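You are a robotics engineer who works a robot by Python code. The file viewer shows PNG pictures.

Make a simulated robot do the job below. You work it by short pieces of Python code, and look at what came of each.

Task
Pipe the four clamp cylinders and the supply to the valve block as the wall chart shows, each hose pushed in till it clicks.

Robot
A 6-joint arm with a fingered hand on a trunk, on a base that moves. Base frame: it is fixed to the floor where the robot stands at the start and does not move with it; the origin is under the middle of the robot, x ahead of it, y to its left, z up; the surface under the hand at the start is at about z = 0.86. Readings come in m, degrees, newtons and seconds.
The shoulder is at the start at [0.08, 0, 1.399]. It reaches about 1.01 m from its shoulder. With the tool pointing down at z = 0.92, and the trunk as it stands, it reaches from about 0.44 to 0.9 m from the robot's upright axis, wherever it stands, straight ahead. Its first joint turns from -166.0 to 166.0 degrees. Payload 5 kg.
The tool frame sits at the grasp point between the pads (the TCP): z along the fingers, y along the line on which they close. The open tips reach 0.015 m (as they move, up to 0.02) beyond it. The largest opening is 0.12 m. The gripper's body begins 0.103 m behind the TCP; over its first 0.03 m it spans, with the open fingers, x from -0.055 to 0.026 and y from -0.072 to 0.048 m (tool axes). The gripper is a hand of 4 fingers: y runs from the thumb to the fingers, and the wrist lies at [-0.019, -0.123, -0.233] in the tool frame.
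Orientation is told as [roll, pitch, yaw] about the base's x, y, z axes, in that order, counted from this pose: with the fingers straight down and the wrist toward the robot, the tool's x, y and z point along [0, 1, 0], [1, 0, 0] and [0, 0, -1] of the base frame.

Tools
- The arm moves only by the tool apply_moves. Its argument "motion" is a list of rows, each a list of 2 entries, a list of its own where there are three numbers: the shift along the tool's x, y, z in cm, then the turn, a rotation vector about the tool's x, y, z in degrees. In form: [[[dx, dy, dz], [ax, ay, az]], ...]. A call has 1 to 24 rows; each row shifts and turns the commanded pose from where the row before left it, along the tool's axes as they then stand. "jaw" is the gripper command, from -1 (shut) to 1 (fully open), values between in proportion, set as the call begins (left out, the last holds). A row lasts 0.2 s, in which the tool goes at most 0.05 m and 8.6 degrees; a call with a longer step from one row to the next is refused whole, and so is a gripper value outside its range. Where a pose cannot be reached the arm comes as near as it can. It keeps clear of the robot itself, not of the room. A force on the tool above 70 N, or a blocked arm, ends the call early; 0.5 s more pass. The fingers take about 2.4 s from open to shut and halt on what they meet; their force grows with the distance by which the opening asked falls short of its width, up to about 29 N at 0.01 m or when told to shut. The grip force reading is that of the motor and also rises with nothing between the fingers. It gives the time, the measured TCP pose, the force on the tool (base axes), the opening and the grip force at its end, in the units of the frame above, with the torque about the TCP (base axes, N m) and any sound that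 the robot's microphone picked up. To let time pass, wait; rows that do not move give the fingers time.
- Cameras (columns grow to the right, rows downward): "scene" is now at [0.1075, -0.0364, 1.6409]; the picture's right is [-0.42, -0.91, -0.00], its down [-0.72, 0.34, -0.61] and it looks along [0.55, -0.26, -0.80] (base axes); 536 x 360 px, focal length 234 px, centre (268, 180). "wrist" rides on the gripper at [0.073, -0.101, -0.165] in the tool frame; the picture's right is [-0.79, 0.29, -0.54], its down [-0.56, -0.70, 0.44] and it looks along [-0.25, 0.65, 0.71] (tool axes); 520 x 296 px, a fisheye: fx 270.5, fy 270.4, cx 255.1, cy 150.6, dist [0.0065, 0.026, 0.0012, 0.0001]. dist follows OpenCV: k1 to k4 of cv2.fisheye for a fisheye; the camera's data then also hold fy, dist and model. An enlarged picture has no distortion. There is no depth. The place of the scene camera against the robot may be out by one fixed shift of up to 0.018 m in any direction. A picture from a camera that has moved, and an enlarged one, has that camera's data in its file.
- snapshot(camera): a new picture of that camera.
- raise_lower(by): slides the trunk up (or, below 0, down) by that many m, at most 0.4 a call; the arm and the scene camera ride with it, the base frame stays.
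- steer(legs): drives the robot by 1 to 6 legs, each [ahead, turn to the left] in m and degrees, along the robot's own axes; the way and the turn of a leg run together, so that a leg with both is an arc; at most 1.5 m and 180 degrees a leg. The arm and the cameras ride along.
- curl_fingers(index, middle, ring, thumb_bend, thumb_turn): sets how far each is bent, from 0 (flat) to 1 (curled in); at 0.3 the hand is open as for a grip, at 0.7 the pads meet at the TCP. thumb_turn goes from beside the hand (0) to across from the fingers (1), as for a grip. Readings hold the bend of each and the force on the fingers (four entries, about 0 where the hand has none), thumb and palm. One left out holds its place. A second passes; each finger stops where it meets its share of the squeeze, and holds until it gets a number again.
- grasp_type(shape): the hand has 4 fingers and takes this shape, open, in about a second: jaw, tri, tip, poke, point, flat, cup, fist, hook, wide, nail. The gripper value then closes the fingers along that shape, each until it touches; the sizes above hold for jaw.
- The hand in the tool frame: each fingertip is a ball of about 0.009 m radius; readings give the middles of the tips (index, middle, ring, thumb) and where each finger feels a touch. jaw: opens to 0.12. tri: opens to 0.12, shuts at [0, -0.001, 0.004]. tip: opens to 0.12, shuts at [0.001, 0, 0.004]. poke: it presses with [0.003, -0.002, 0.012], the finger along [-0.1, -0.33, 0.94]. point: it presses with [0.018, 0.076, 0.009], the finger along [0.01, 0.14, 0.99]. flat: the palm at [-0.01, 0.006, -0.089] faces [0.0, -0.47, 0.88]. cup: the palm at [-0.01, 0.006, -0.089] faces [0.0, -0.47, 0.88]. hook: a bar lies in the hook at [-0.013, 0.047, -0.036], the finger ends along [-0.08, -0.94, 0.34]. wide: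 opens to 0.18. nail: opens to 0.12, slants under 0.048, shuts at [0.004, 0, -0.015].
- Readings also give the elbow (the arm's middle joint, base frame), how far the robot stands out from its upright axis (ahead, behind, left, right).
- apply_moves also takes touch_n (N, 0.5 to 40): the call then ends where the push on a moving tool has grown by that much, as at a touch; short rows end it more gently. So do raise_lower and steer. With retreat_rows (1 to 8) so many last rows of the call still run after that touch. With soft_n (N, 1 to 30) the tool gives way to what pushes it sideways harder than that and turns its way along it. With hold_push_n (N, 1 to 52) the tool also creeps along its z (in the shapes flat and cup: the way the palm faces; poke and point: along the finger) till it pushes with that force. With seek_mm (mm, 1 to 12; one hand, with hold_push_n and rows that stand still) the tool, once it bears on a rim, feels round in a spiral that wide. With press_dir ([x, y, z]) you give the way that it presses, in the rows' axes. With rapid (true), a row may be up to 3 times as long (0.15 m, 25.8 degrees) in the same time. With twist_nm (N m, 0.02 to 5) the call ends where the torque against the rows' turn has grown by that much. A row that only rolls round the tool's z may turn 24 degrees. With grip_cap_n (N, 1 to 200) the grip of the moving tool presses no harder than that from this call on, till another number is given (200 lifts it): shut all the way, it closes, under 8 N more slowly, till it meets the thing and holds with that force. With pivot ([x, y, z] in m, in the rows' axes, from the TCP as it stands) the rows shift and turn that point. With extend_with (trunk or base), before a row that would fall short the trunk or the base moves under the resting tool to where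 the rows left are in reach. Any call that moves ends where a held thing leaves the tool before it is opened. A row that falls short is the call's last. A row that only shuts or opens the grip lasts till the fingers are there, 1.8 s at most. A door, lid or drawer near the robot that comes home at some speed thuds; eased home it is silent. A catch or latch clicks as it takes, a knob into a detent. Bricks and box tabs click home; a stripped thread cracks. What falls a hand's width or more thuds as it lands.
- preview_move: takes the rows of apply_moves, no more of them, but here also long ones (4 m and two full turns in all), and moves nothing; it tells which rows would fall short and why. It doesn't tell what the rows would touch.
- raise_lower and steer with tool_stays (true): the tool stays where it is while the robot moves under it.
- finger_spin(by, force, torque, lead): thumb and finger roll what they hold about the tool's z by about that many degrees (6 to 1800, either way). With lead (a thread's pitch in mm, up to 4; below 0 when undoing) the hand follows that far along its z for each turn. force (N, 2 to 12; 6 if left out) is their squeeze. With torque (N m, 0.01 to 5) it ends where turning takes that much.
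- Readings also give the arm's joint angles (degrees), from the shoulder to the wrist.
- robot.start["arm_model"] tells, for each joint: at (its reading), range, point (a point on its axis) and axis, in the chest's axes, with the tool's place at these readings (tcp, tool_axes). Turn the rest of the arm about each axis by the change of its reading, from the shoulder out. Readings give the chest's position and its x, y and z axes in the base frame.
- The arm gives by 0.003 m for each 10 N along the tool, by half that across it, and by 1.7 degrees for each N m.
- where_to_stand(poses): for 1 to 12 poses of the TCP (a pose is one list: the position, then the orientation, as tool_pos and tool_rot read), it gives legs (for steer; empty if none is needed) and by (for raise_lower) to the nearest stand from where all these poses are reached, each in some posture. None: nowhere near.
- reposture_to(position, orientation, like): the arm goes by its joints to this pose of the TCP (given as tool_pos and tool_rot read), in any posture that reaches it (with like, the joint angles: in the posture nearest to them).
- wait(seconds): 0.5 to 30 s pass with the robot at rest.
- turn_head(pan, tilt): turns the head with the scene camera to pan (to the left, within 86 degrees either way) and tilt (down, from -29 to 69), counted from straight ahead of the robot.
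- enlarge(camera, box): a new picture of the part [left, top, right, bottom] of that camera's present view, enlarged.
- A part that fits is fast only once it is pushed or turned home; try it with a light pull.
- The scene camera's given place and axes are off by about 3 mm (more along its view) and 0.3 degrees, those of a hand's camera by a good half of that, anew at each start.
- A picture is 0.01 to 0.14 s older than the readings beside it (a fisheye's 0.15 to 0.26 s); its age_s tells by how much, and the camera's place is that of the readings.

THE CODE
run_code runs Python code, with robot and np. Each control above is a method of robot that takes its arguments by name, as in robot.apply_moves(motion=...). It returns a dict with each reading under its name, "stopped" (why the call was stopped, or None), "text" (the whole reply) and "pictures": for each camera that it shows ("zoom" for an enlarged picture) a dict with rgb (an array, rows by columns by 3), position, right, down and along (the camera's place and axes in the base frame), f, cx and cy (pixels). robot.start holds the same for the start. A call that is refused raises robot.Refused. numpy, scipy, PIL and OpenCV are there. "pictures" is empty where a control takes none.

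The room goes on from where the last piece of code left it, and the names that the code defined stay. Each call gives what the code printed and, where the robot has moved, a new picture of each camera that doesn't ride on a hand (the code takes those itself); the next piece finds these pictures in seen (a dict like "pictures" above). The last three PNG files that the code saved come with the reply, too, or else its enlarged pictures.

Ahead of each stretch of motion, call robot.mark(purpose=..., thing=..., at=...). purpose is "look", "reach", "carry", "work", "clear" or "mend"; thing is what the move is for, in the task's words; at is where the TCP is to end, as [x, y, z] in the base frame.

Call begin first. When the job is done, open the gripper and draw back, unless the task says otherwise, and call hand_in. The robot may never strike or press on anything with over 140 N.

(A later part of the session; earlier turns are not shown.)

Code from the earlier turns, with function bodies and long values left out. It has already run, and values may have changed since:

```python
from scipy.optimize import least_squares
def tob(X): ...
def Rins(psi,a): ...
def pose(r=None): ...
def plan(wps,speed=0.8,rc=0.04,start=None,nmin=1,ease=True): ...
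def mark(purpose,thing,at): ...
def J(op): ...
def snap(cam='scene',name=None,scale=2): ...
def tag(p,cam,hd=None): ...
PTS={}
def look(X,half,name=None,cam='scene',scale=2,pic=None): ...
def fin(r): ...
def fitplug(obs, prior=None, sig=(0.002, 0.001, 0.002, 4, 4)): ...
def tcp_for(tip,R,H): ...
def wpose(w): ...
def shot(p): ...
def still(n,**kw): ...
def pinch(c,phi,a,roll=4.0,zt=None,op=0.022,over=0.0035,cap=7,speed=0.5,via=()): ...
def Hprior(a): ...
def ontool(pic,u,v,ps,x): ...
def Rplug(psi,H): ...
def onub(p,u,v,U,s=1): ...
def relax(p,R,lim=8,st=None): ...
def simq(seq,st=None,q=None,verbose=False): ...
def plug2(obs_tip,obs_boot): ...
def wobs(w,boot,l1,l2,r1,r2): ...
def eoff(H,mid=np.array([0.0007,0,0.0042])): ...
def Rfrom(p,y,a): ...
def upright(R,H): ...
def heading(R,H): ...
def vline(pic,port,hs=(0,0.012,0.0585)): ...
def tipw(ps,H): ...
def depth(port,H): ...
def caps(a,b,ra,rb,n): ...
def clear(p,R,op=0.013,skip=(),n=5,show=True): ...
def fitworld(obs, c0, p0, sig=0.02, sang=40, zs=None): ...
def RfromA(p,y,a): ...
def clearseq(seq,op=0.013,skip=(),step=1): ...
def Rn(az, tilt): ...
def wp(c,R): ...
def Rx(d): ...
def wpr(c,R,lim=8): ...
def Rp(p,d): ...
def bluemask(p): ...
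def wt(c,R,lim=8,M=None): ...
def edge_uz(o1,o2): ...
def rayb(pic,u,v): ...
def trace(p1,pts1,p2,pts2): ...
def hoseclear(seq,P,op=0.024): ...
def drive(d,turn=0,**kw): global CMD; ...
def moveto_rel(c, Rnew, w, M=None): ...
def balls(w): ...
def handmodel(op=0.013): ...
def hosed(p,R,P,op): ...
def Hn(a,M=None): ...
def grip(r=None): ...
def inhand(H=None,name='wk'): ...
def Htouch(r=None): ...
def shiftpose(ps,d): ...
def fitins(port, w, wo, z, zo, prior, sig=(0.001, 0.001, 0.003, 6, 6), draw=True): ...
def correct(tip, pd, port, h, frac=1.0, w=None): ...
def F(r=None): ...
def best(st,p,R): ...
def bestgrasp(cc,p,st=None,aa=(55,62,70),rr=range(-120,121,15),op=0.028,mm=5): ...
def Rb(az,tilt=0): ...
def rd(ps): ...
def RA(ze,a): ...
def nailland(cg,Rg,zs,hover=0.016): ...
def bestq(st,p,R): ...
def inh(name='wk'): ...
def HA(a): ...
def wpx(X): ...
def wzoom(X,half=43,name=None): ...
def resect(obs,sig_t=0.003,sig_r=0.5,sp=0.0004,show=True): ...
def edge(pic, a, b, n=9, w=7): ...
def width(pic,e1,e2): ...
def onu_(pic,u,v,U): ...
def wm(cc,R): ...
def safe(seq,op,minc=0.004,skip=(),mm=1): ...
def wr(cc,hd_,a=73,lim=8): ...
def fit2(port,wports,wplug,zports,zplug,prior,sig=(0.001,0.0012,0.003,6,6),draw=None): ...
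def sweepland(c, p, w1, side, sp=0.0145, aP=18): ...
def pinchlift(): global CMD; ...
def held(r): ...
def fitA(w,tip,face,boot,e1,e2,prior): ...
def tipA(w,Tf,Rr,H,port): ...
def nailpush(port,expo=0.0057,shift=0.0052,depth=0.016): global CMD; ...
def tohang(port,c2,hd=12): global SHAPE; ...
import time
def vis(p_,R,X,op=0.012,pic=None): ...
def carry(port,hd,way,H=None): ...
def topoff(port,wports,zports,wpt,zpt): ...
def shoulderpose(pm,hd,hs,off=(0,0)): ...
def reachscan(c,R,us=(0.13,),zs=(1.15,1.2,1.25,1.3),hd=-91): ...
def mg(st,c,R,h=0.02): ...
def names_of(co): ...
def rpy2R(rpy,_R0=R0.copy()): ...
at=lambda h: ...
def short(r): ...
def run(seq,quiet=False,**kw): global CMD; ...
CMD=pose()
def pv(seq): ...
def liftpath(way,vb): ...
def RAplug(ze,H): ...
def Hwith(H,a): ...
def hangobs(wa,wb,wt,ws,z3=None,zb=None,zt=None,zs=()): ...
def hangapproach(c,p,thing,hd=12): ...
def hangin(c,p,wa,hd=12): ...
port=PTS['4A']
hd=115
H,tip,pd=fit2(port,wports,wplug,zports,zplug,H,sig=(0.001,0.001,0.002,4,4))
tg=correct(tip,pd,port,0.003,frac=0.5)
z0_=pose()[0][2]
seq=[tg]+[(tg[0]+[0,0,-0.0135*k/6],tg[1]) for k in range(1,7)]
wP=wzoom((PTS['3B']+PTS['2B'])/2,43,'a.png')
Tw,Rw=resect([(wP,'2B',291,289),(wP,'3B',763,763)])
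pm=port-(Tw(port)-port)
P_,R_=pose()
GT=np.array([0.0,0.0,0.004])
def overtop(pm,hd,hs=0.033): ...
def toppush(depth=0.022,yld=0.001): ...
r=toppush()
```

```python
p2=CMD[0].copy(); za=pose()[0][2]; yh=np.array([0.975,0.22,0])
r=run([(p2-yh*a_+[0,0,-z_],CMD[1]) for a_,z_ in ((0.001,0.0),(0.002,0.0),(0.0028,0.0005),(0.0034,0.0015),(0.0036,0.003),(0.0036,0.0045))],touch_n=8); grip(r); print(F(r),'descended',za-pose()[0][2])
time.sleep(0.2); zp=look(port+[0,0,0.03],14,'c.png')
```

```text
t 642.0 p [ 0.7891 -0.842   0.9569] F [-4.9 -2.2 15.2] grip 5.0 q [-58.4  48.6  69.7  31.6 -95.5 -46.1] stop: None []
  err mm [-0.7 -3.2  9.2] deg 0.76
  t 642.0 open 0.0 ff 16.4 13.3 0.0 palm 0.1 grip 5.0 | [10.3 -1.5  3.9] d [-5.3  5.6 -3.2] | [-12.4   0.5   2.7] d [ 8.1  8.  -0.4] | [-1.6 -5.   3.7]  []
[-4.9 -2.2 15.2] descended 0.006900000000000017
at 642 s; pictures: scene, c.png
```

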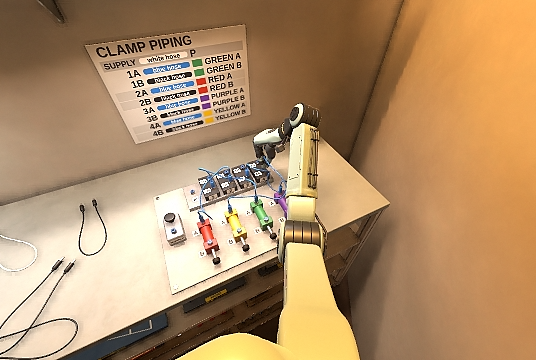

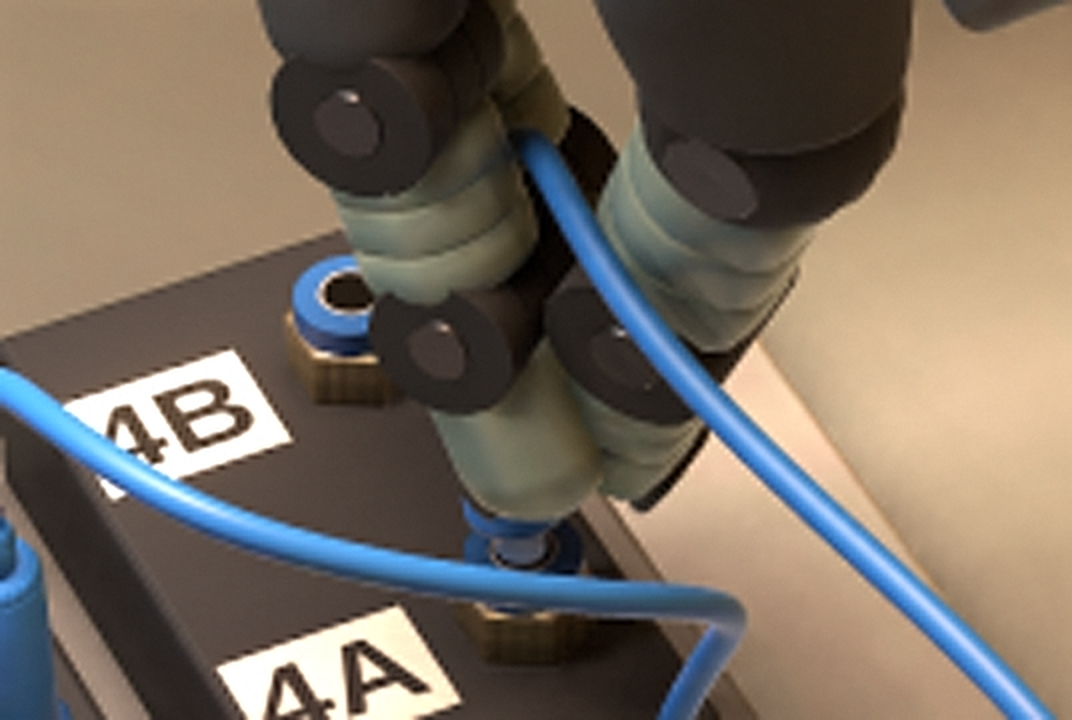

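```python
mark('mend','blue hose in valve port 4A: new hold above the plug',pose()[0]+[0.008,0.006,0.016])
pa=pose()[0]; Rq=CMD[1]; p1=np.array([CMD[0][0],CMD[0][1],pa[2]])
r=run([(p1+[0,0,-0.003],Rq),(p1+[0.001,0.0005,0],Rq),(p1+[0.002,0.001,0.002],Rq)],jaw=J(0.024),quiet=True); grip(r)
GT=np.array([-0.001,-0.0038,0.004])
p2=pm+[0,0,0.0335+0.0115]-Rq@GT; print(p2-pa)
r=run(plan([(np.array([p1[0]+0.003,p1[1]+0.003,p2[2]]),Rq),(p2,Rq)],speed=0.2,start=CMD,rc=0.005)+[(p2,Rq)])
P_,R_=pose(); print('port in tool',np.round(R_.T@(pm+[0,0,0.045]-P_)*1000,1))
time.sleep(0.3); zp=look(port+[0,0,0.03],14,'c.png'); w4=tag(snap('wrist'),'wrist'); wq=wzoom(port+[0,0,0.03],43,'wq.png')
```

```text
t 643.2 open 33.7 ff 0.0 0.1 0.1 palm 0.1 grip 0.0 | [11.3 35.1  5.2] | [-10.6  30.8   6.2] | [  0.4 -22.2   4.1]  []
[0.0081 0.0069 0.0179]
t 644.0 p [ 0.7966 -0.8358  0.9755] F [ 0.4  0.3 -0.3] grip 0.0 q [-59.2  50.8  68.9  31.2 -96.9 -44.6] stop: None []
  err mm [-0.6 -0.7  0.7] deg 0.32
port in tool [-0.7 -3.   4.7]
at 644 s; pictures: scene, c.png, wq.png
```

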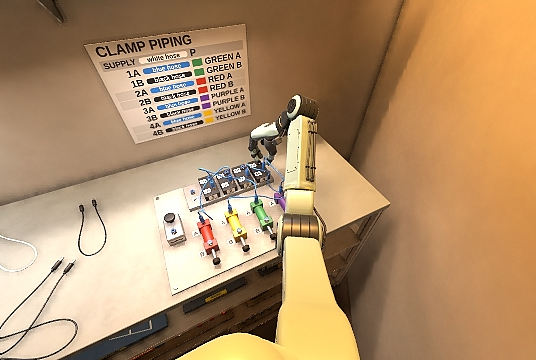

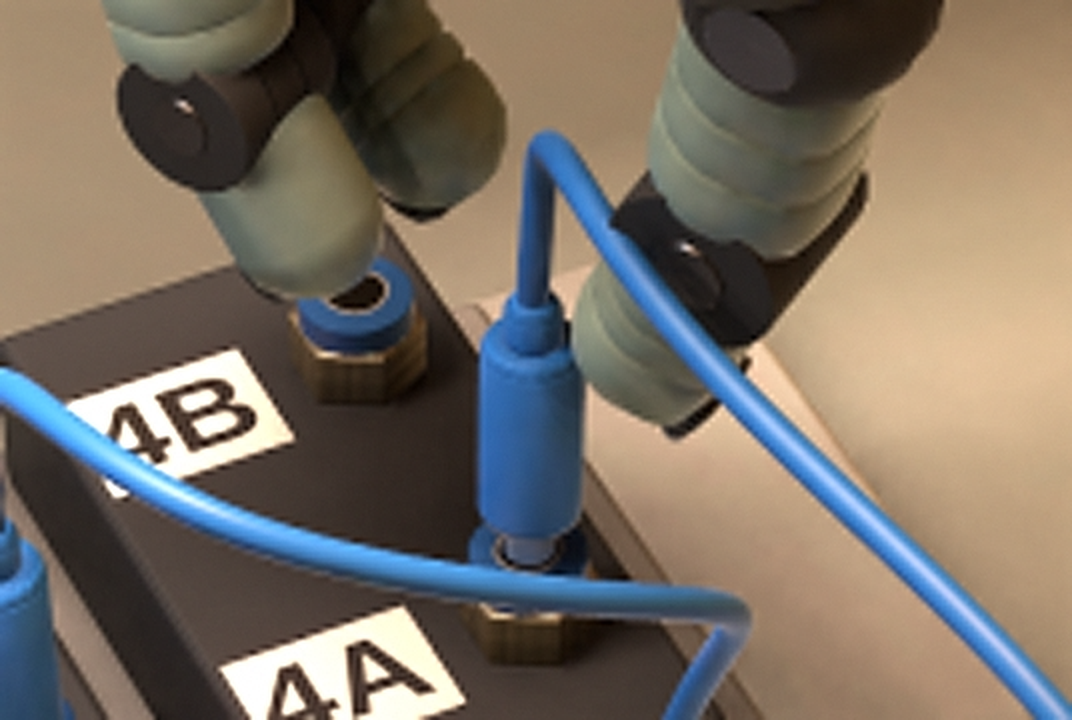

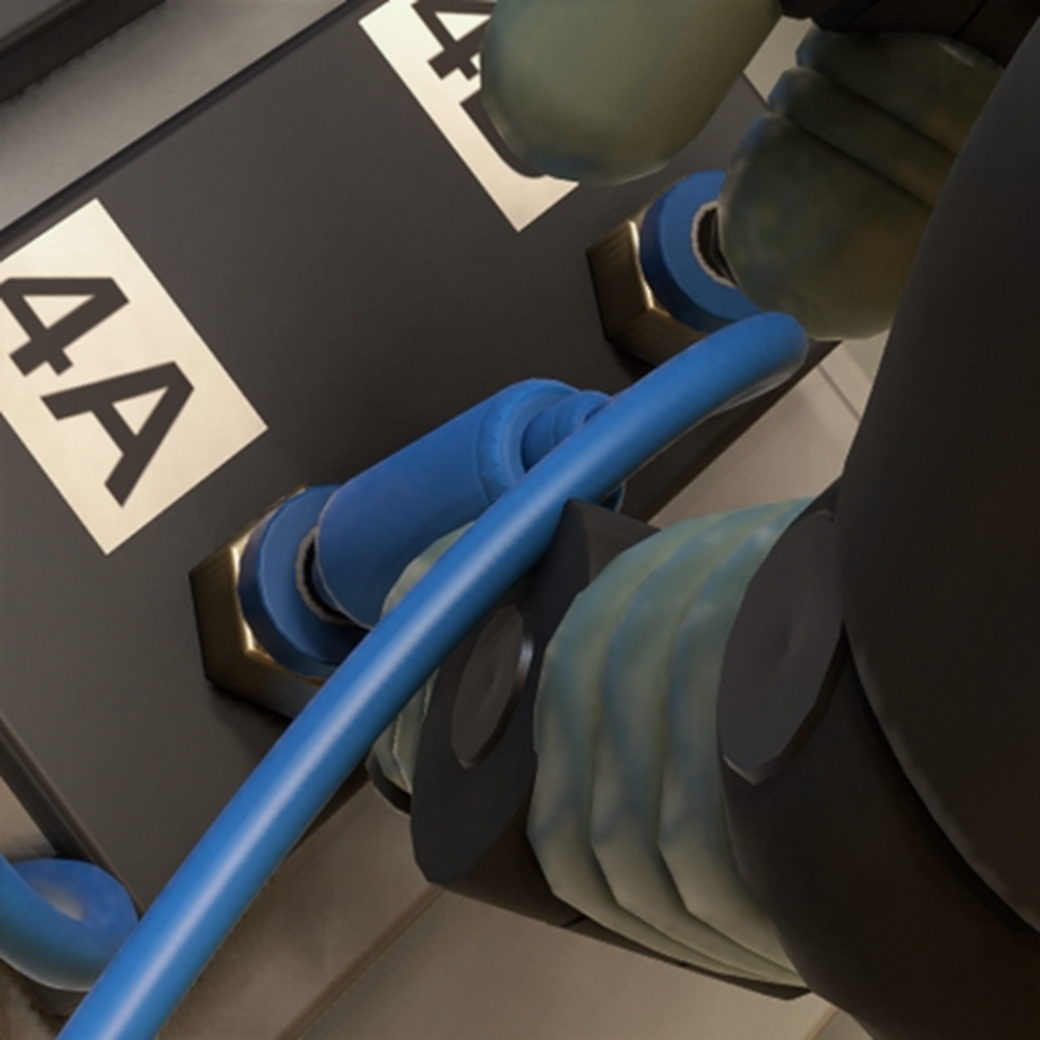

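```python
mark('work','blue hose into valve port 4A',CMD[0]+[0,0,-0.02])
r=run([CMD]*4,jaw=-1,grip_cap_n=5,quiet=True); grip(r)
p2=CMD[0].copy(); za=pose()[0][2]; yy=CMD[1][:,1]
r=run([(p2+[0,0,-0.0135*t],CMD[1]) for t in np.linspace(0,1,6)[1:]],touch_n=20); grip(r); print(F(r),'descended',za-pose()[0][2])
time.sleep(0.2); zp=look(port+[0,0,0.03],14,'c.png')
```

```text
t 646.1 open 0.0 ff 0.0 0.0 0.0 palm 0.0 grip 5.3 | [11.2  2.5  5.9] | [-10.7   3.1   5.4] | [ 0.6 -7.   4.2]  []
t 647.4 p [ 0.7973 -0.8376  0.9685] F [-2.2  0.1 14.1] grip 5.0 q [-59.1  50.3  68.6  31.2 -96.  -45.2] stop: None []
  err mm [ 0.1 -2.5  7.2] deg 0.43
  t 647.4 open 0.0 ff 0.1 3.1 14.5 palm 0.1 grip 5.0 | [11.   3.   5.1] | [-10.9  -1.    3.6] d [ 5.5 -1.   5.2] | [-0.4 -6.5  3.4] d [1.1 3.3 4.7]  []
[-2.2  0.1 14.1] descended 0.007000000000000006
at 648 s; pictures: scene, c.png
```

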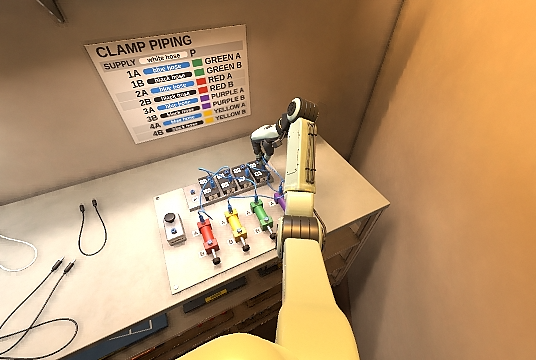

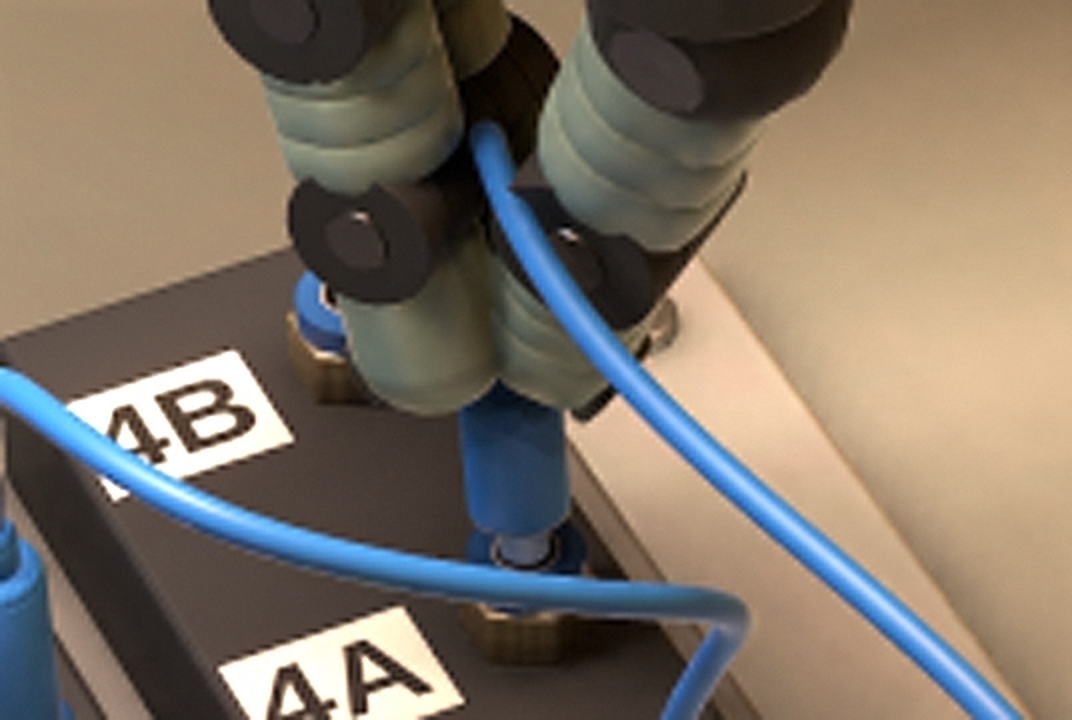

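```python
p2=CMD[0].copy(); za=pose()[0][2]; yh=np.array([0.906,0.423,0])
r=run([(p2-yh*a_+[0,0,-z_],CMD[1]) for a_,z_ in ((0.0007,0.0),(0.0014,0.0),(0.002,0.0),(0.002,0.001))],touch_n=8); grip(r); print(F(r),'descended',za-pose()[0][2])
time.sleep(0.2); zp=look(port+[0,0,0.03],14,'c.png')
```

```text
t 648.7 p [ 0.7947 -0.8371  0.9681] F [-1.2 -0.8 12.9] grip 5.3 q [-59.   50.1  68.9  31.2 -96.1 -45.3] stop: None []
  err mm [-0.6 -1.2  7.8] deg 0.46
  t 648.7 open 0.0 ff 0.1 3.5 14.0 palm 0.0 grip 5.3 | [11.   3.   5.1] | [-10.9  -1.    3.6] d [5.2 0.8 4.4] | [-0.4 -6.5  3.4] d [1.6 4.5 5. ]  []
[-1.2 -0.8 12.9] descended 0.00040000000000006697
at 649 s; pictures: scene, c.png
```

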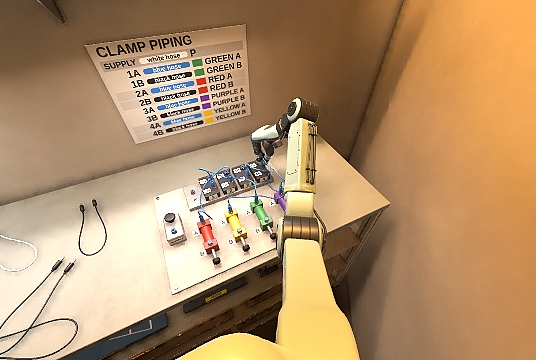

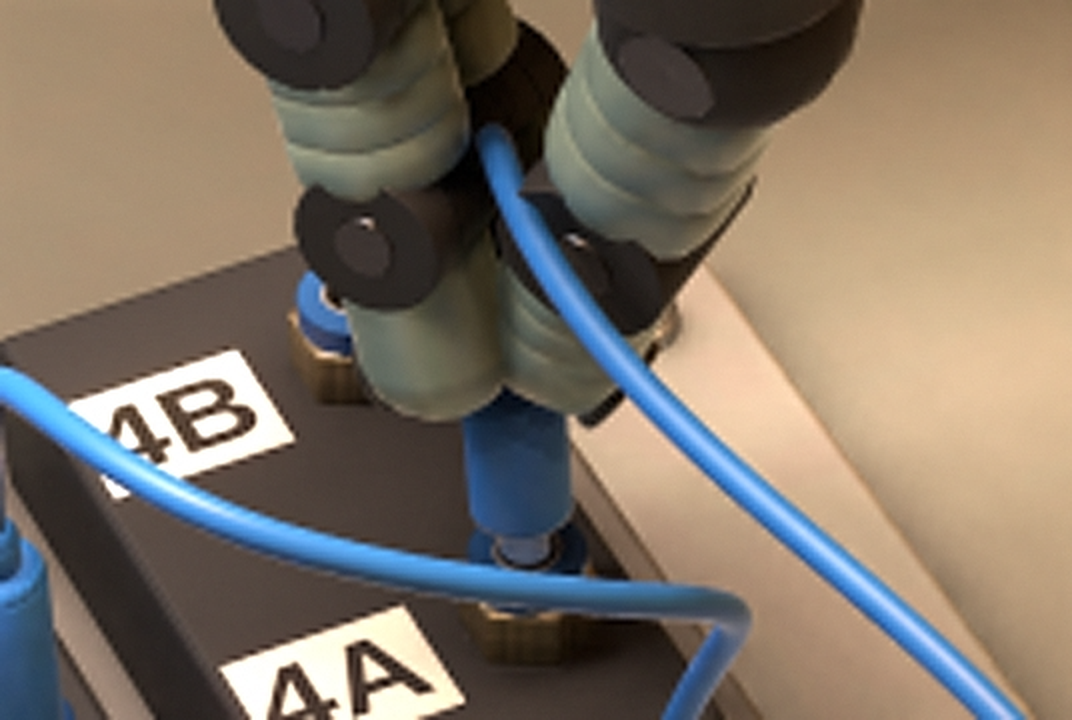

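```python
wq_rel=wq
def fitlean(port,L,show=True):
    # L: (pic,(pu,pv),[(kind,u,v,val)]) ; plug axis from silhouettes, relative to the port as seen in the same picture
    RS=[]
    for pic,pc,ob in L:
        T_,Q_=resect([(pic,[k for k in PTS if np.allclose(PTS[k],port)][0],*pc)],show=False)
        for k,u,v,val in ob:
            o,d=rayb(pic,u,v); RS.append((T_(o),Q_@d,k,val))
    def f(x):
        p_=np.array([-x[3],-x[4],-1]); p_/=np.linalg.norm(p_); Fc=port+x[:3]; r=[x[0]/0.002,x[1]/0.002,(x[2]-0.006)/0.004,x[3]/0.15,x[4]/0.15]
        for o,d,k,val in RS:
            if k=='pt': r+=list(np.cross(Fc+p_*(val-0.032)-o,d)/0.0004)
            else:
                n=np.cross(d,p_); n/=np.linalg.norm(n); r.append((abs((Fc-o)@n)-val)/0.0002)
        return np.array(r)
    s=least_squares(f,[0,0,0.006,0,0],x_scale=[.001]*3+[.02]*2); sd=np.sqrt(np.diag(np.linalg.pinv(s.jac.T@s.jac)))
    print('face mm',np.round(s.x[:3]*1000,1),'lean deg',np.round(np.degrees(s.x[3:]),1),'sd',np.round(sd[:3]*1000,1),np.round(np.degrees(sd[3:]),1),'maxres %.1f'%np.abs(s.fun).max()); return s.x
x=fitlean(port,[(wq_rel,(338,578),[('sil',345,486,0.0061),('sil',500,395,0.0061),('pt',590,437,0.0)]),(zp,(528,552),[('pt',533,302,0.0),('sil',480,370,0.0061),('sil',479,500,0.0061),('sil',583,420,0.0061),('sil',582,500,0.0061),('pt',530,503,0.032)])])
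w4=tag(snap('wrist'),'wrist'); wq=wzoom(port+[0,0,0.02],43,'wq.png'); zp=look(port+[0,0,0.012],9,'c.png')
```

```text
face mm [ 0.4 -0.5  7.5] lean deg [ 0.2 -1.6] sd [0.5 0.2 0.6] [1.  0.5] maxres 0.8
at 649 s; pictures: wq.png, c.png
```

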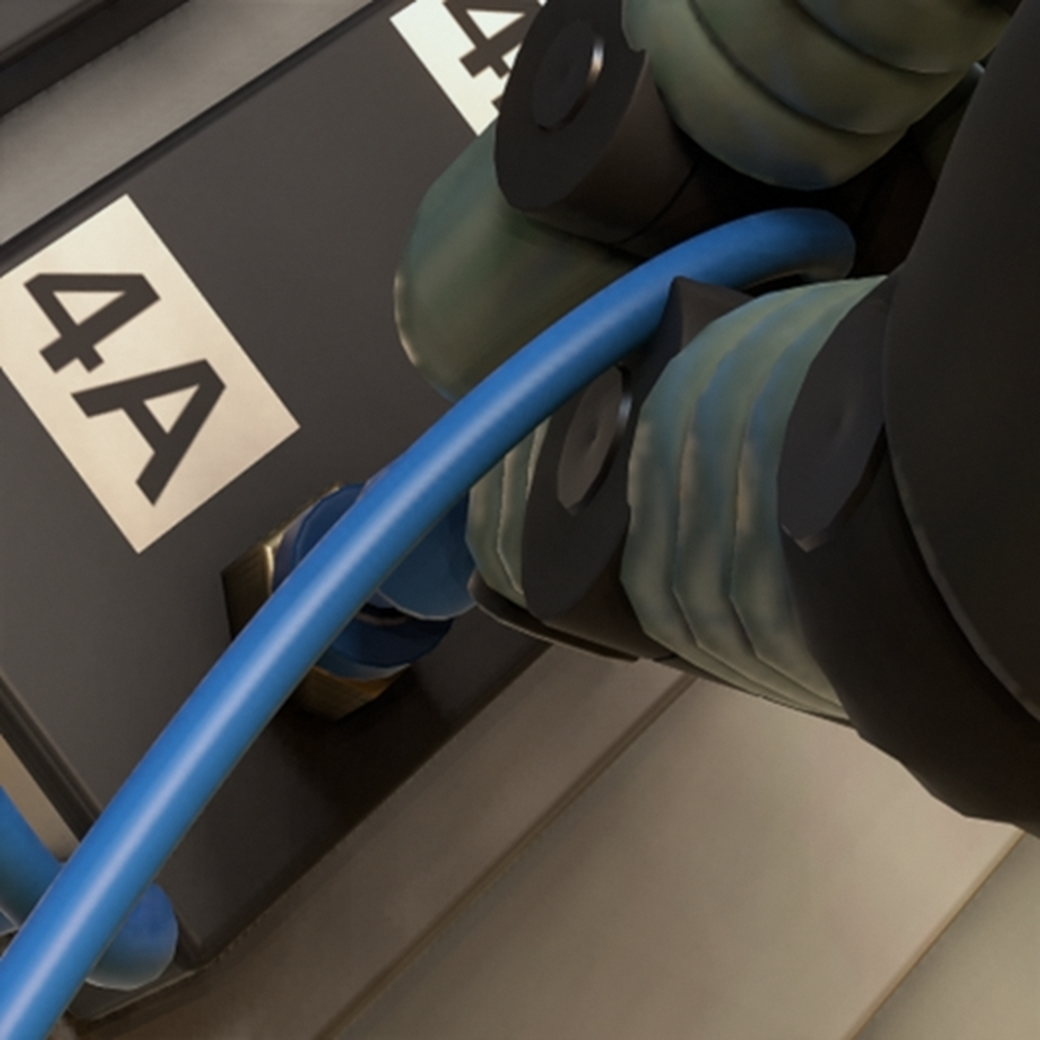

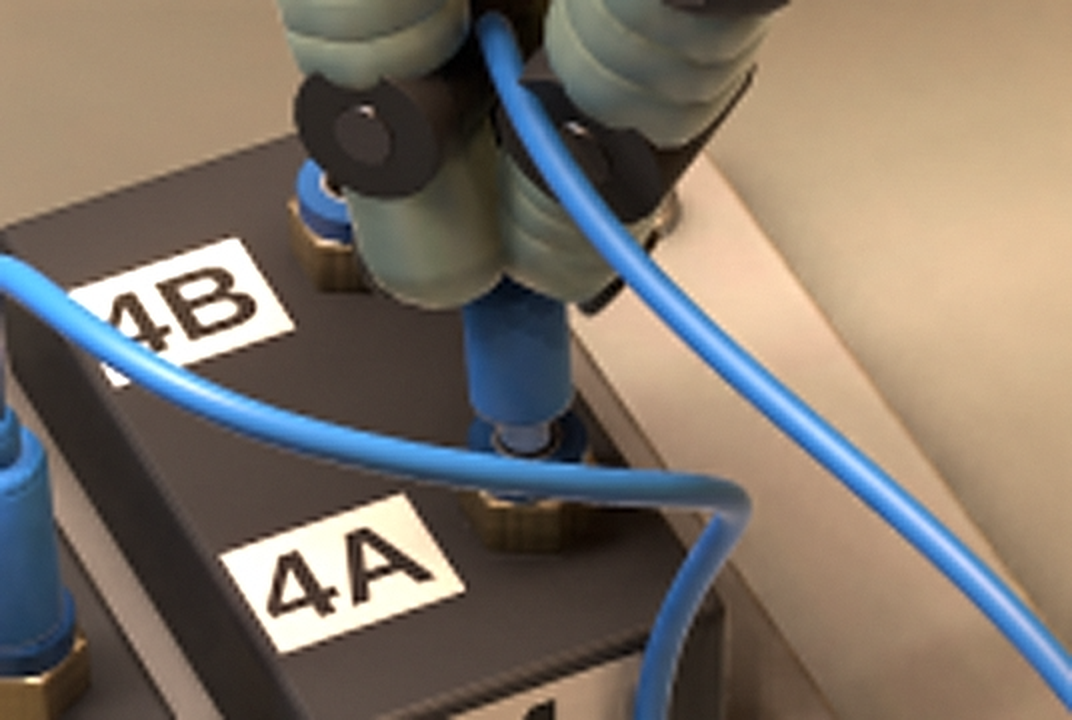

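```python
p2=CMD[0].copy(); za=pose()[0][2]; yh=np.array([0.906,0.423,0])
r=run([(p2+yh*0.0008*t+[0,0,-0.009*t],CMD[1]) for t in np.linspace(0,1,6)[1:]],touch_n=13); grip(r); print(F(r),'descended',za-pose()[0][2], r['wrist_torque'])
time.sleep(0.2); zp=look(port+[0,0,0.012],9,'c.png')
```

```text
t 649.9 p [ 0.7953 -0.8377  0.9675] F [-4.6 -2.3 25.7] grip 5.1 q [-59.   50.   68.6  31.2 -95.5 -45.6] stop: None []
  err mm [-0.8 -2.1 16.2] deg 0.57
  t 649.9 open 0.0 ff 0.1 5.2 24.6 palm 0.0 grip 5.1 | [11.   3.   5.1] | [-11.6  -0.8   2. ] d [ 5.6 -0.2  6.5] | [-0.4 -6.5  3.4] d [0.7 4.8 4.2]  []
[-4.6 -2.3 25.7] descended 0.0005999999999999339 [-0.01, 0.07, 0.0]
at 650 s; pictures: scene, c.png
```

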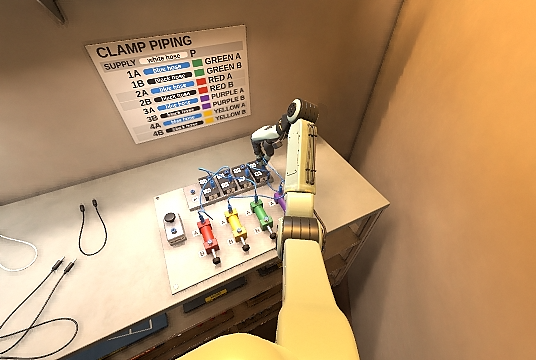

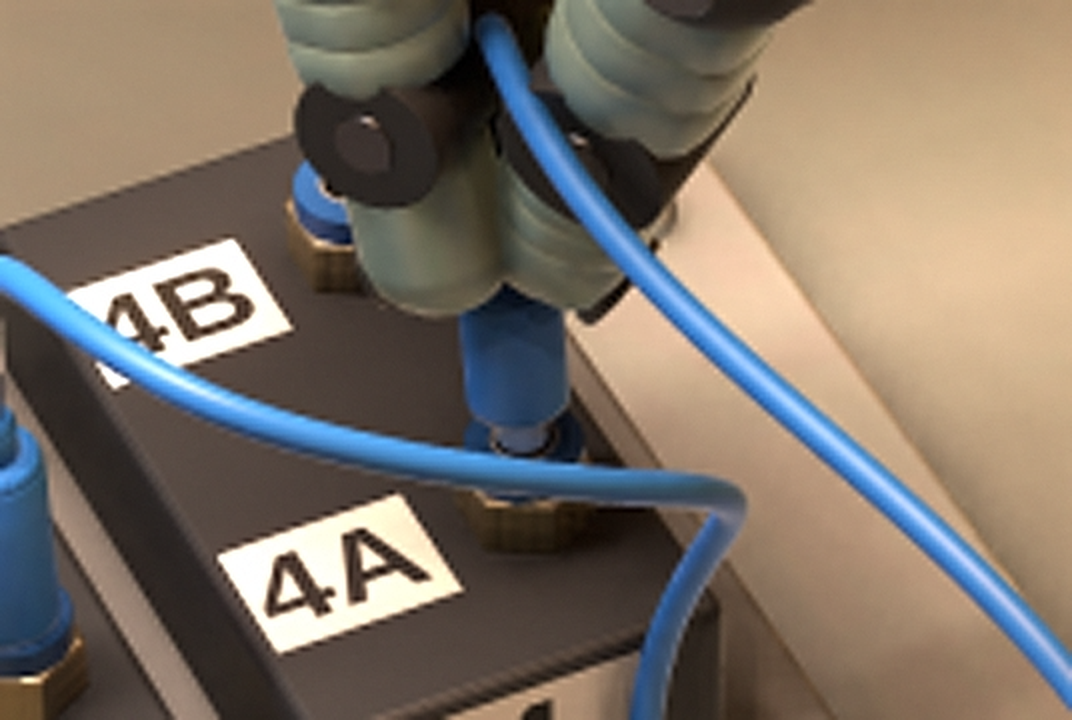

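```python
mark('mend','blue hose caught in valve port 4A',tg[0]+[0,0,-0.012])
pa=pose()[0]; Rq=CMD[1]; p1=np.array([CMD[0][0],CMD[0][1],pa[2]])
r=run([(p1+[0,0,-0.006],Rq),(p1+[0,0,0.0],Rq),(p1+[0,0,0.002],Rq)],jaw=J(0.026),quiet=True); grip(r)
Rb_=Rplug(hd,H); pb=tcp_for(pm+[0,0,-0.007],Rb_,H); print(pb, tg[0])
seq=plan([(pb,Rb_)],speed=0.3,start=CMD); safe(seq,0.026,minc=0.004)
r=run(seq+[seq[-1]]); time.sleep(0.3)
zp=look(port+[0,0,0.018],14,'c.png'); w4=tag(snap('wrist'),'wrist'); wq=wzoom(port+[0,0,0.02],43,'wq.png')
```

```text
t 651.0 open 26.2 ff 0.0 0.0 0.0 palm 0.0 grip 0.1 | [10.8 22.   5. ] | [-12.   21.8   5.3] | [ -0.1 -24.3   3. ]  []
[ 0.7915 -0.8378  0.9518] [ 0.79   -0.8378  0.9604]
{'n': 7, 'margin': 18.3, 'err': 0.0, 'step': 2.3, 'elbowz': 1.067, 'wristz': 1.199, 'wall': 0.369, 'q': array([-55. ,  50.6,  61. ,  43. , -94.1, -46.2])}
  min clearance 16 mm mtip-4Afit at row 6 of 7
t 652.7 p [ 0.7926 -0.8379  0.9519] F [-0.1 -1.1 -1.2] grip 0.1 q [-55.1  50.8  60.5  42.9 -93.7 -46.5] stop: None []
  err mm [ 1.1 -0.1  0.1] deg 0.36
at 653 s; pictures: scene, c.png, wq.png
```

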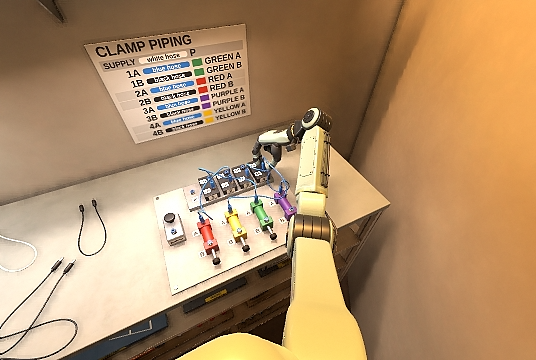

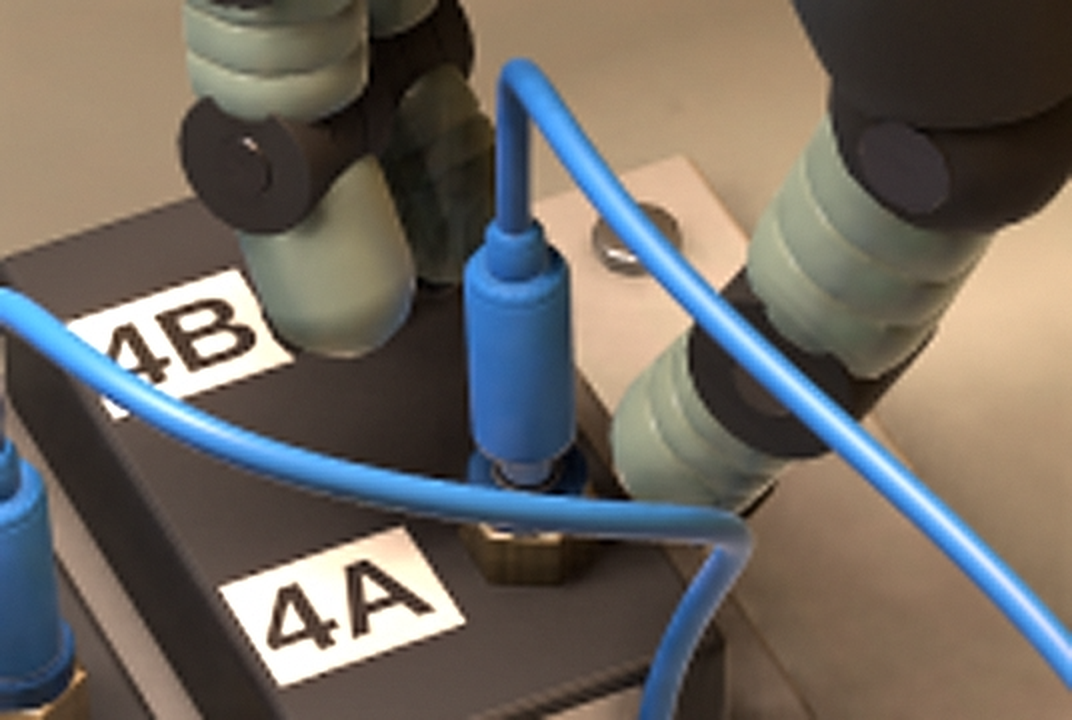

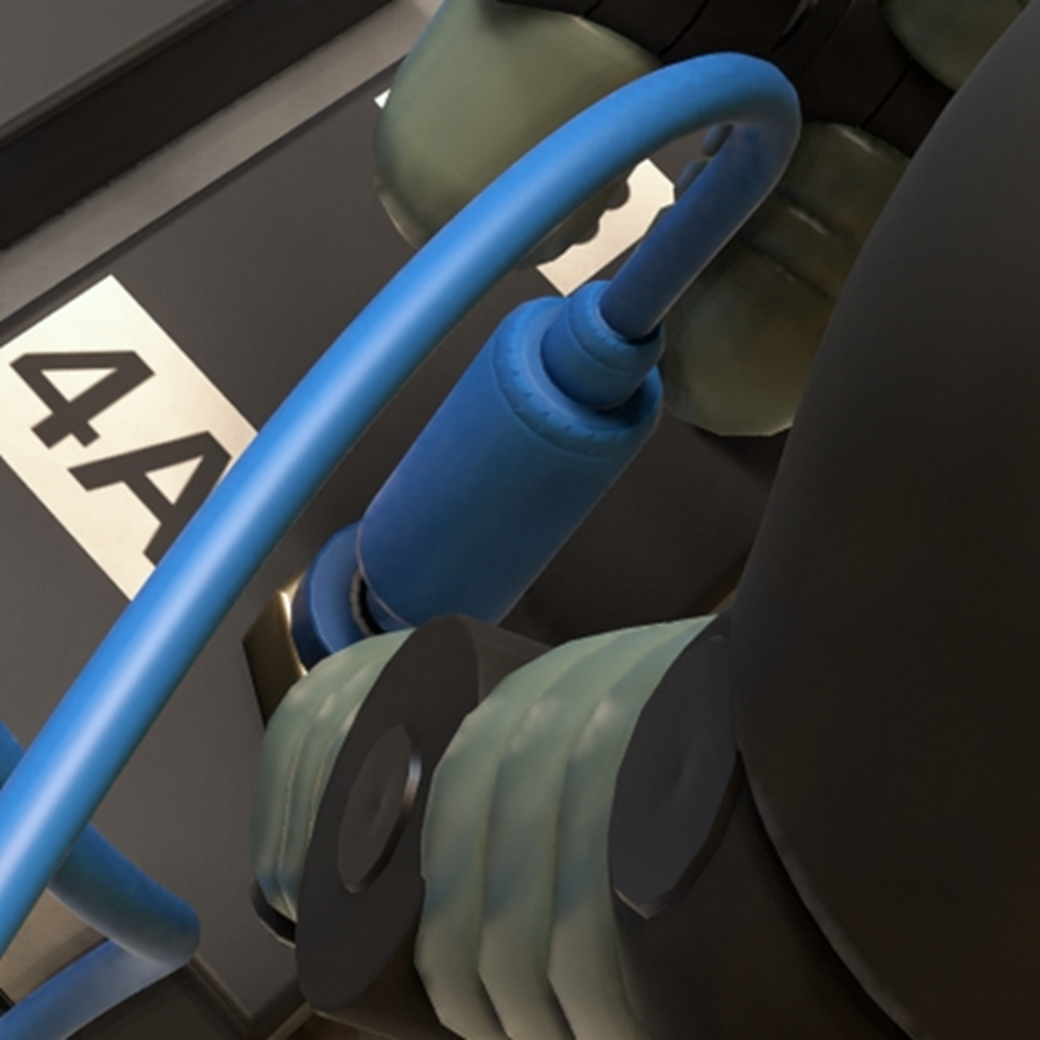

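```python
x=fitlean(port,[(wq,(403,604),[('sil',372,503,0.0061),('sil',490,338,0.0061),('sil',650,437,0.0061),('sil',510,612,0.0061),('pt',625,320,0.0)]),(zp,(528,472),[('pt',514,231,0.0),('sil',465,290,0.0061),('sil',472,430,0.0061),('sil',570,280,0.0061),('sil',575,430,0.0061),('pt',524,428,0.032)])])
Hc=fitplug([(wq,wpose(wq),'pt',625,320,0.0)]+[(wq,wpose(wq),'sil',*q,0.0061) for q in ((372,503),(490,338),(650,437),(510,612))],prior=H,sig=(0.003,0.002,0.002,4,4))
```

```text
face mm [1. 0. 6.] lean deg [1.2 0.4] sd [0.3 0.1 0.4] [0.8 0.3] maxres 1.1
C [0.001  0.0019 0.0048] a 78.4 yaw -7.5 res [ 0.9 -0.  -0.2  0.2 -0.2 -0.  -0.3  0.2  0.4  0.5 -0.1  0.5]
at 653 s; pictures: none, as the robot has not moved
```

```python
tg2=(CMD[0]+CMD[1][:,0]*0.0012-np.array([0.001,0,0]),CMD[1])
r=run([tg2]*3,jaw=-1,grip_cap_n=12); r=still(3); grip(r); print(F(r),r['wrist_torque'])
time.sleep(0.2); zp=look(port+[0,0,0.018],14,'c.png')
```

```text
t 653.8 p [ 0.7917 -0.8371  0.9516] F [-0.3 -0.2  1.1] grip 0.2 q [-55.1  50.5  61.2  42.9 -93.9 -46.3] stop: None []
  err mm [ 1.7 -0.3 -0.5] deg 0.36
  t 654.9 open 3.6 ff 2.4 6.4 6.1 palm 0.0 grip 8.6 | [9.8 6.  4.4] d [-3.8 -1.6 -2.1] | [-11.6  11.2   5.7] d [ 6.8 -2.9  3. ] | [ 0.7 -8.9  3.4] d [-0.4  7.   0.7]  []
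[ 0.2 -0.5  0.3] [-0.03, -0.03, 0.01]
at 655 s; pictures: scene, c.png
```

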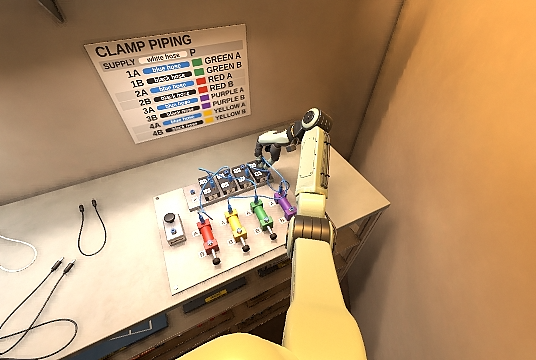

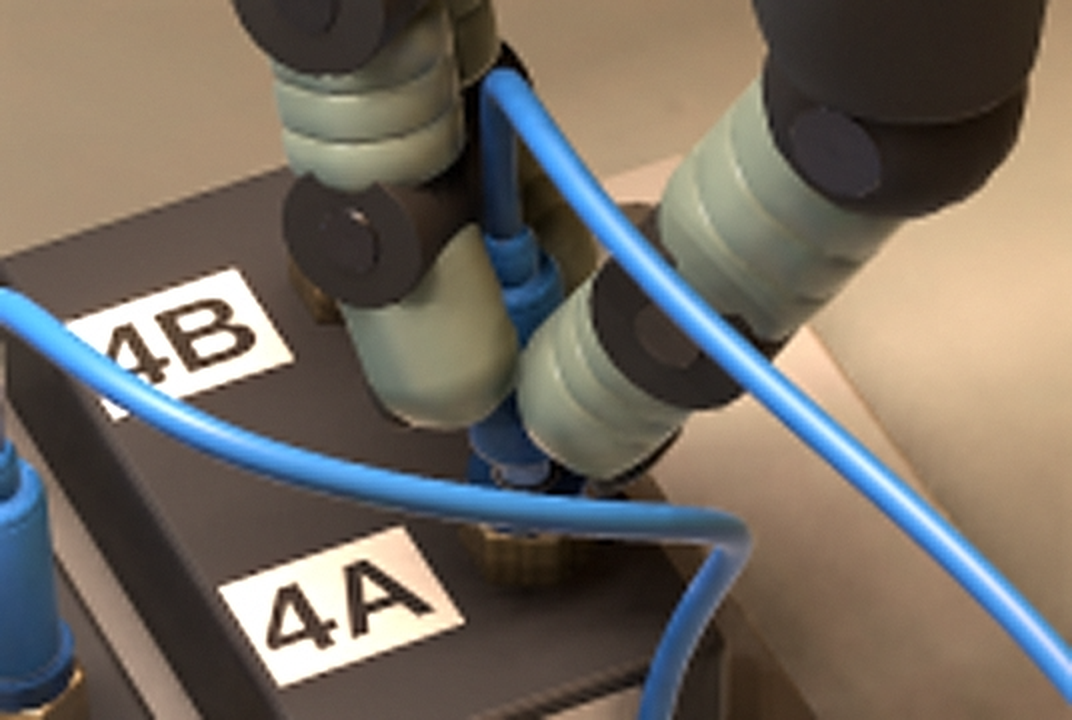

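```python
mark('work','blue hose into valve port 4A',CMD[0]+[0,0,-0.006])
p2=CMD[0].copy(); za=pose()[0][2]; Rq=CMD[1]
def stepto(du,dv,dz,**kw):
    r=run([(p2+np.array([du,dv,dz])/1000,Rq)]*2,quiet=True,**kw); P_=pose()[0]
    print('cmd',(du,dv,dz),'pos',np.round((P_-p2)*1000,1),'F',np.round(F(r),1),'T',np.round(tob(r['wrist_torque']),2),'ff',r['finger forces'],r['stopped'],r.get('heard')); return r
for q in ((-0.5,-1.0,-3),(-0.5,-1.5,-6),(-2,-0.5,-7)):
    r=stepto(*q)
    if r.get('heard') or r['stopped']: break
time.sleep(0.2); zp=look(port+[0,0,0.018],14,'c.png')
```

```text
cmd (-0.5, -1.0, -3) pos [ 1.2 -2.2 -2.3] F [ 1.2 -1.5  3.9] T [-0.05 -0.06 -0.01] ff [3.0, 8.4, 0.0, 0.0, 9.3, 0.0] None None
cmd (-0.5, -1.5, -6) pos [ 0.9 -3.6 -1.5] F [ 1.1 -2.   5.5] T [-0.01 -0.09 -0.03] ff [3.7, 10.7, 0.1, 0.1, 10.4, 0.0] None None
cmd (-2, -0.5, -7) pos [ 0.8 -3.3 -1.8] F [ 2.4 -2.6  7.4] T [-0.04 -0.12 -0.01] ff [3.9, 11.9, 0.0, 0.0, 10.8, 0.0] None None
at 657 s; pictures: scene, c.png
```

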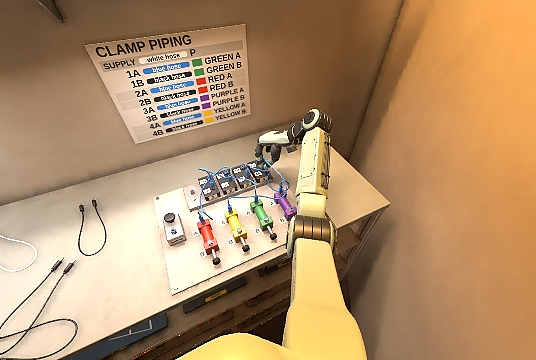

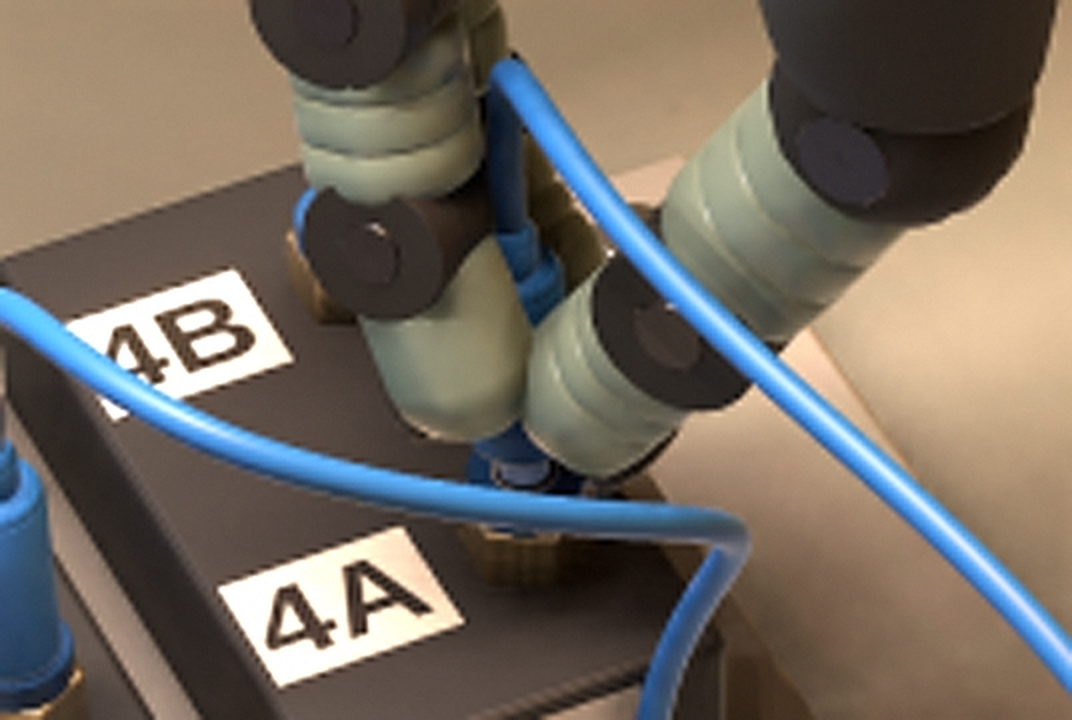

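```python
GT=np.array([-0.001,-0.0042,0.004])
r=overtop(pm+[0.0005,0,0],hd,0.0325)
P_,R_=pose(); print('port in tool',np.round(R_.T@(pm+[0,0,0.045]-P_)*1000,1))
r=run([CMD]*4,jaw=-1,grip_cap_n=5,quiet=True); grip(r)
p2=CMD[0].copy(); za=pose()[0][2]; Rq=CMD[1]
r=run([(p2+[0,0,-0.0195*t],Rq) for t in np.linspace(0,1,9)[1:]],touch_n=26); grip(r); print(F(r),'descended',za-pose()[0][2],'tool F',np.round(Rq.T@F(r),1))
time.sleep(0.2); zp=look(port+[0,0,0.018],14,'c.png')
```

```text
{'n': 7, 'margin': 18.1, 'err': 0.0, 'step': 2.3, 'elbowz': 1.069, 'wristz': 1.206, 'wall': 0.371, 'q': array([-59.3,  50.5,  69.3,  31.1, -96.9, -44.6])}
  min clearance 15 mm mtip-4Afit at row 0 of 7
  t 657.9 open 24.6 ff 0.0 0.0 0.1 palm 0.0 grip 0.2 | [10.8 21.7  5. ] | [-11.4  21.8   5.1] | [ -0.1 -22.6   3.9]  []
t 659.5 p [ 0.7989 -0.8371  0.9737] F [ 0.5 -0.7 -0.3] grip 0.0 q [-59.2  50.9  68.6  31.2 -96.6 -44.7] stop: None []
  err mm [ 0.9 -2.1 -0.1] deg 0.19
port in tool [ 1.6 -4.6  3. ]
  t 661.6 open 0.3 ff 0.0 0.1 0.1 palm 0.0 grip 4.6 | [12.2  1.   2.7] | [-11.4   5.6   4.7] | [-1.3 -6.9  4.3]  []
t 663.6 p [ 0.7994 -0.8383  0.9671] F [-3.2 -2.9 21.6] grip 5.2 q [-59.1  50.4  68.   31.2 -95.3 -45.7] stop: None []
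  err mm [ 1.4 -3.3 12.8] deg 0.72
  t 663.6 open 0.3 ff 0.0 0.0 20.9 palm 0.0 grip 5.2 | [12.2  0.   4. ] | [-11.4   5.6   4.7] | [-1.2 -5.2  3.8] d [0.4 3.9 5.3]  []
[-3.2 -2.9 21.6] descended 0.006400000000000072 tool F [ -0.5  -4.1 -21.6]
at 664 s; pictures: scene, c.png
```

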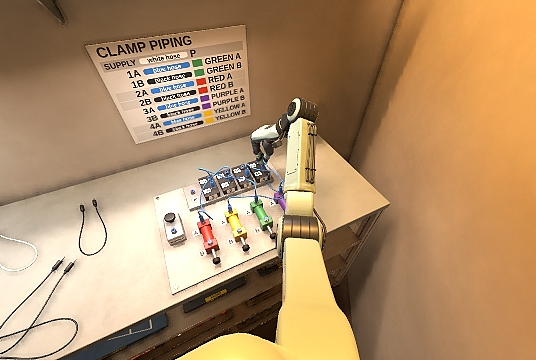

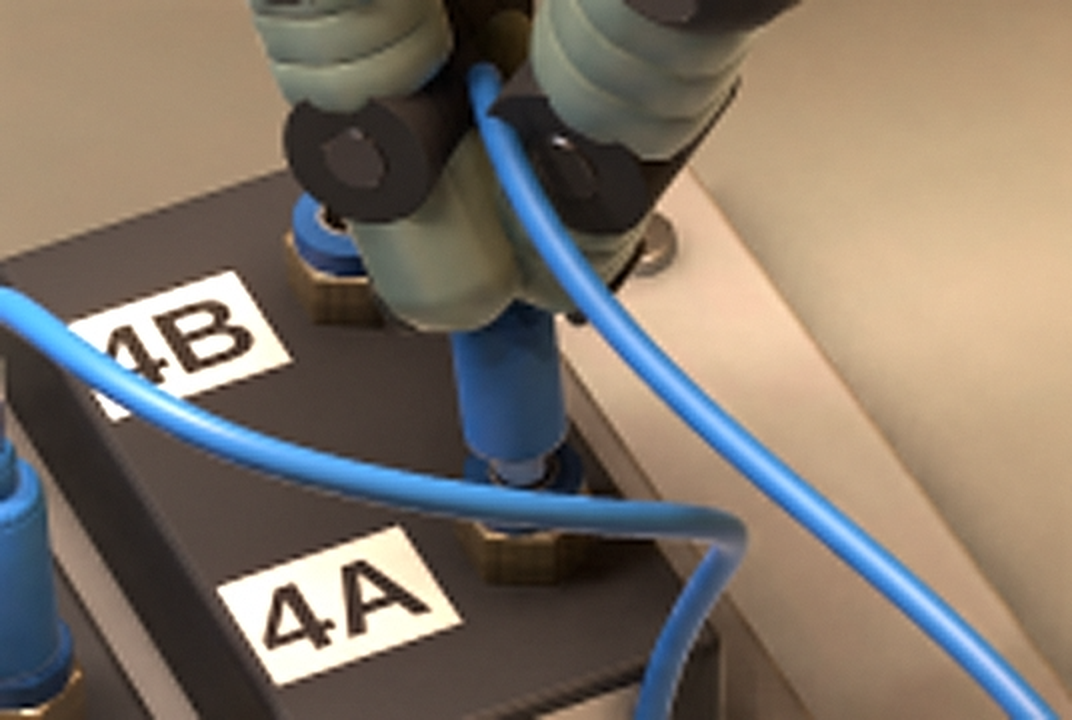

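```python
def nullpush(n=4,tgt=0.09,Fz=22,k=2.5):
    for i in range(n):
        f=F(); fl=np.array([f[0],f[1],0]); m=np.linalg.norm(fl); st_=np.clip((m-tgt*f[2])/k,0,1.2)/1000; dz=np.clip((Fz-f[2])*0.0007,0,0.004)
        tg_=(CMD[0]+fl/m*st_+[0,0,-dz],CMD[1]); r=run([tg_]*2,quiet=True); grip(r); print('   step',round(st_*1000,1),round(dz*1000,1),'F',np.round(F(r),1),'p',pose()[0])
        if r.get('heard') or r['stopped'] or r['finger forces'][4]<5: break
    return r
r=nullpush(3)
time.sleep(0.2); zp=look(port+[0,0,0.018],14,'c.png')
```

```text
t 664.1 open 0.3 ff 0.0 0.0 21.7 palm 0.0 grip 5.3 | [12.2  0.   4. ] | [-11.4   5.6   4.7] | [-1.  -4.5  2.8] d [0.2 3.1 5.8]  []
   step 0.9 0.3 F [-3.2 -2.3 22.3] p [ 0.7991 -0.8382  0.9669]
  t 664.6 open 0.3 ff 0.1 0.1 21.0 palm 0.1 grip 5.3 | [12.2  0.   4. ] | [-11.4   5.6   4.7] | [-1.  -4.5  2.8] d [0.4 2.2 5.2]  []
   step 0.8 0.0 F [-3.  -2.9 21.4] p [ 0.7966 -0.8392  0.9682]
  t 665.1 open 0.3 ff 0.0 0.1 21.0 palm 0.0 grip 4.9 | [12.2  0.   4. ] | [-11.4   5.6   4.7] | [-1.  -4.5  2.8] d [-0.1  2.9  4.9]  []
   step 0.9 0.4 F [-2.5 -1.7 22.2] p [ 0.7965 -0.8392  0.9682]
at 665 s; pictures: scene, c.png
```

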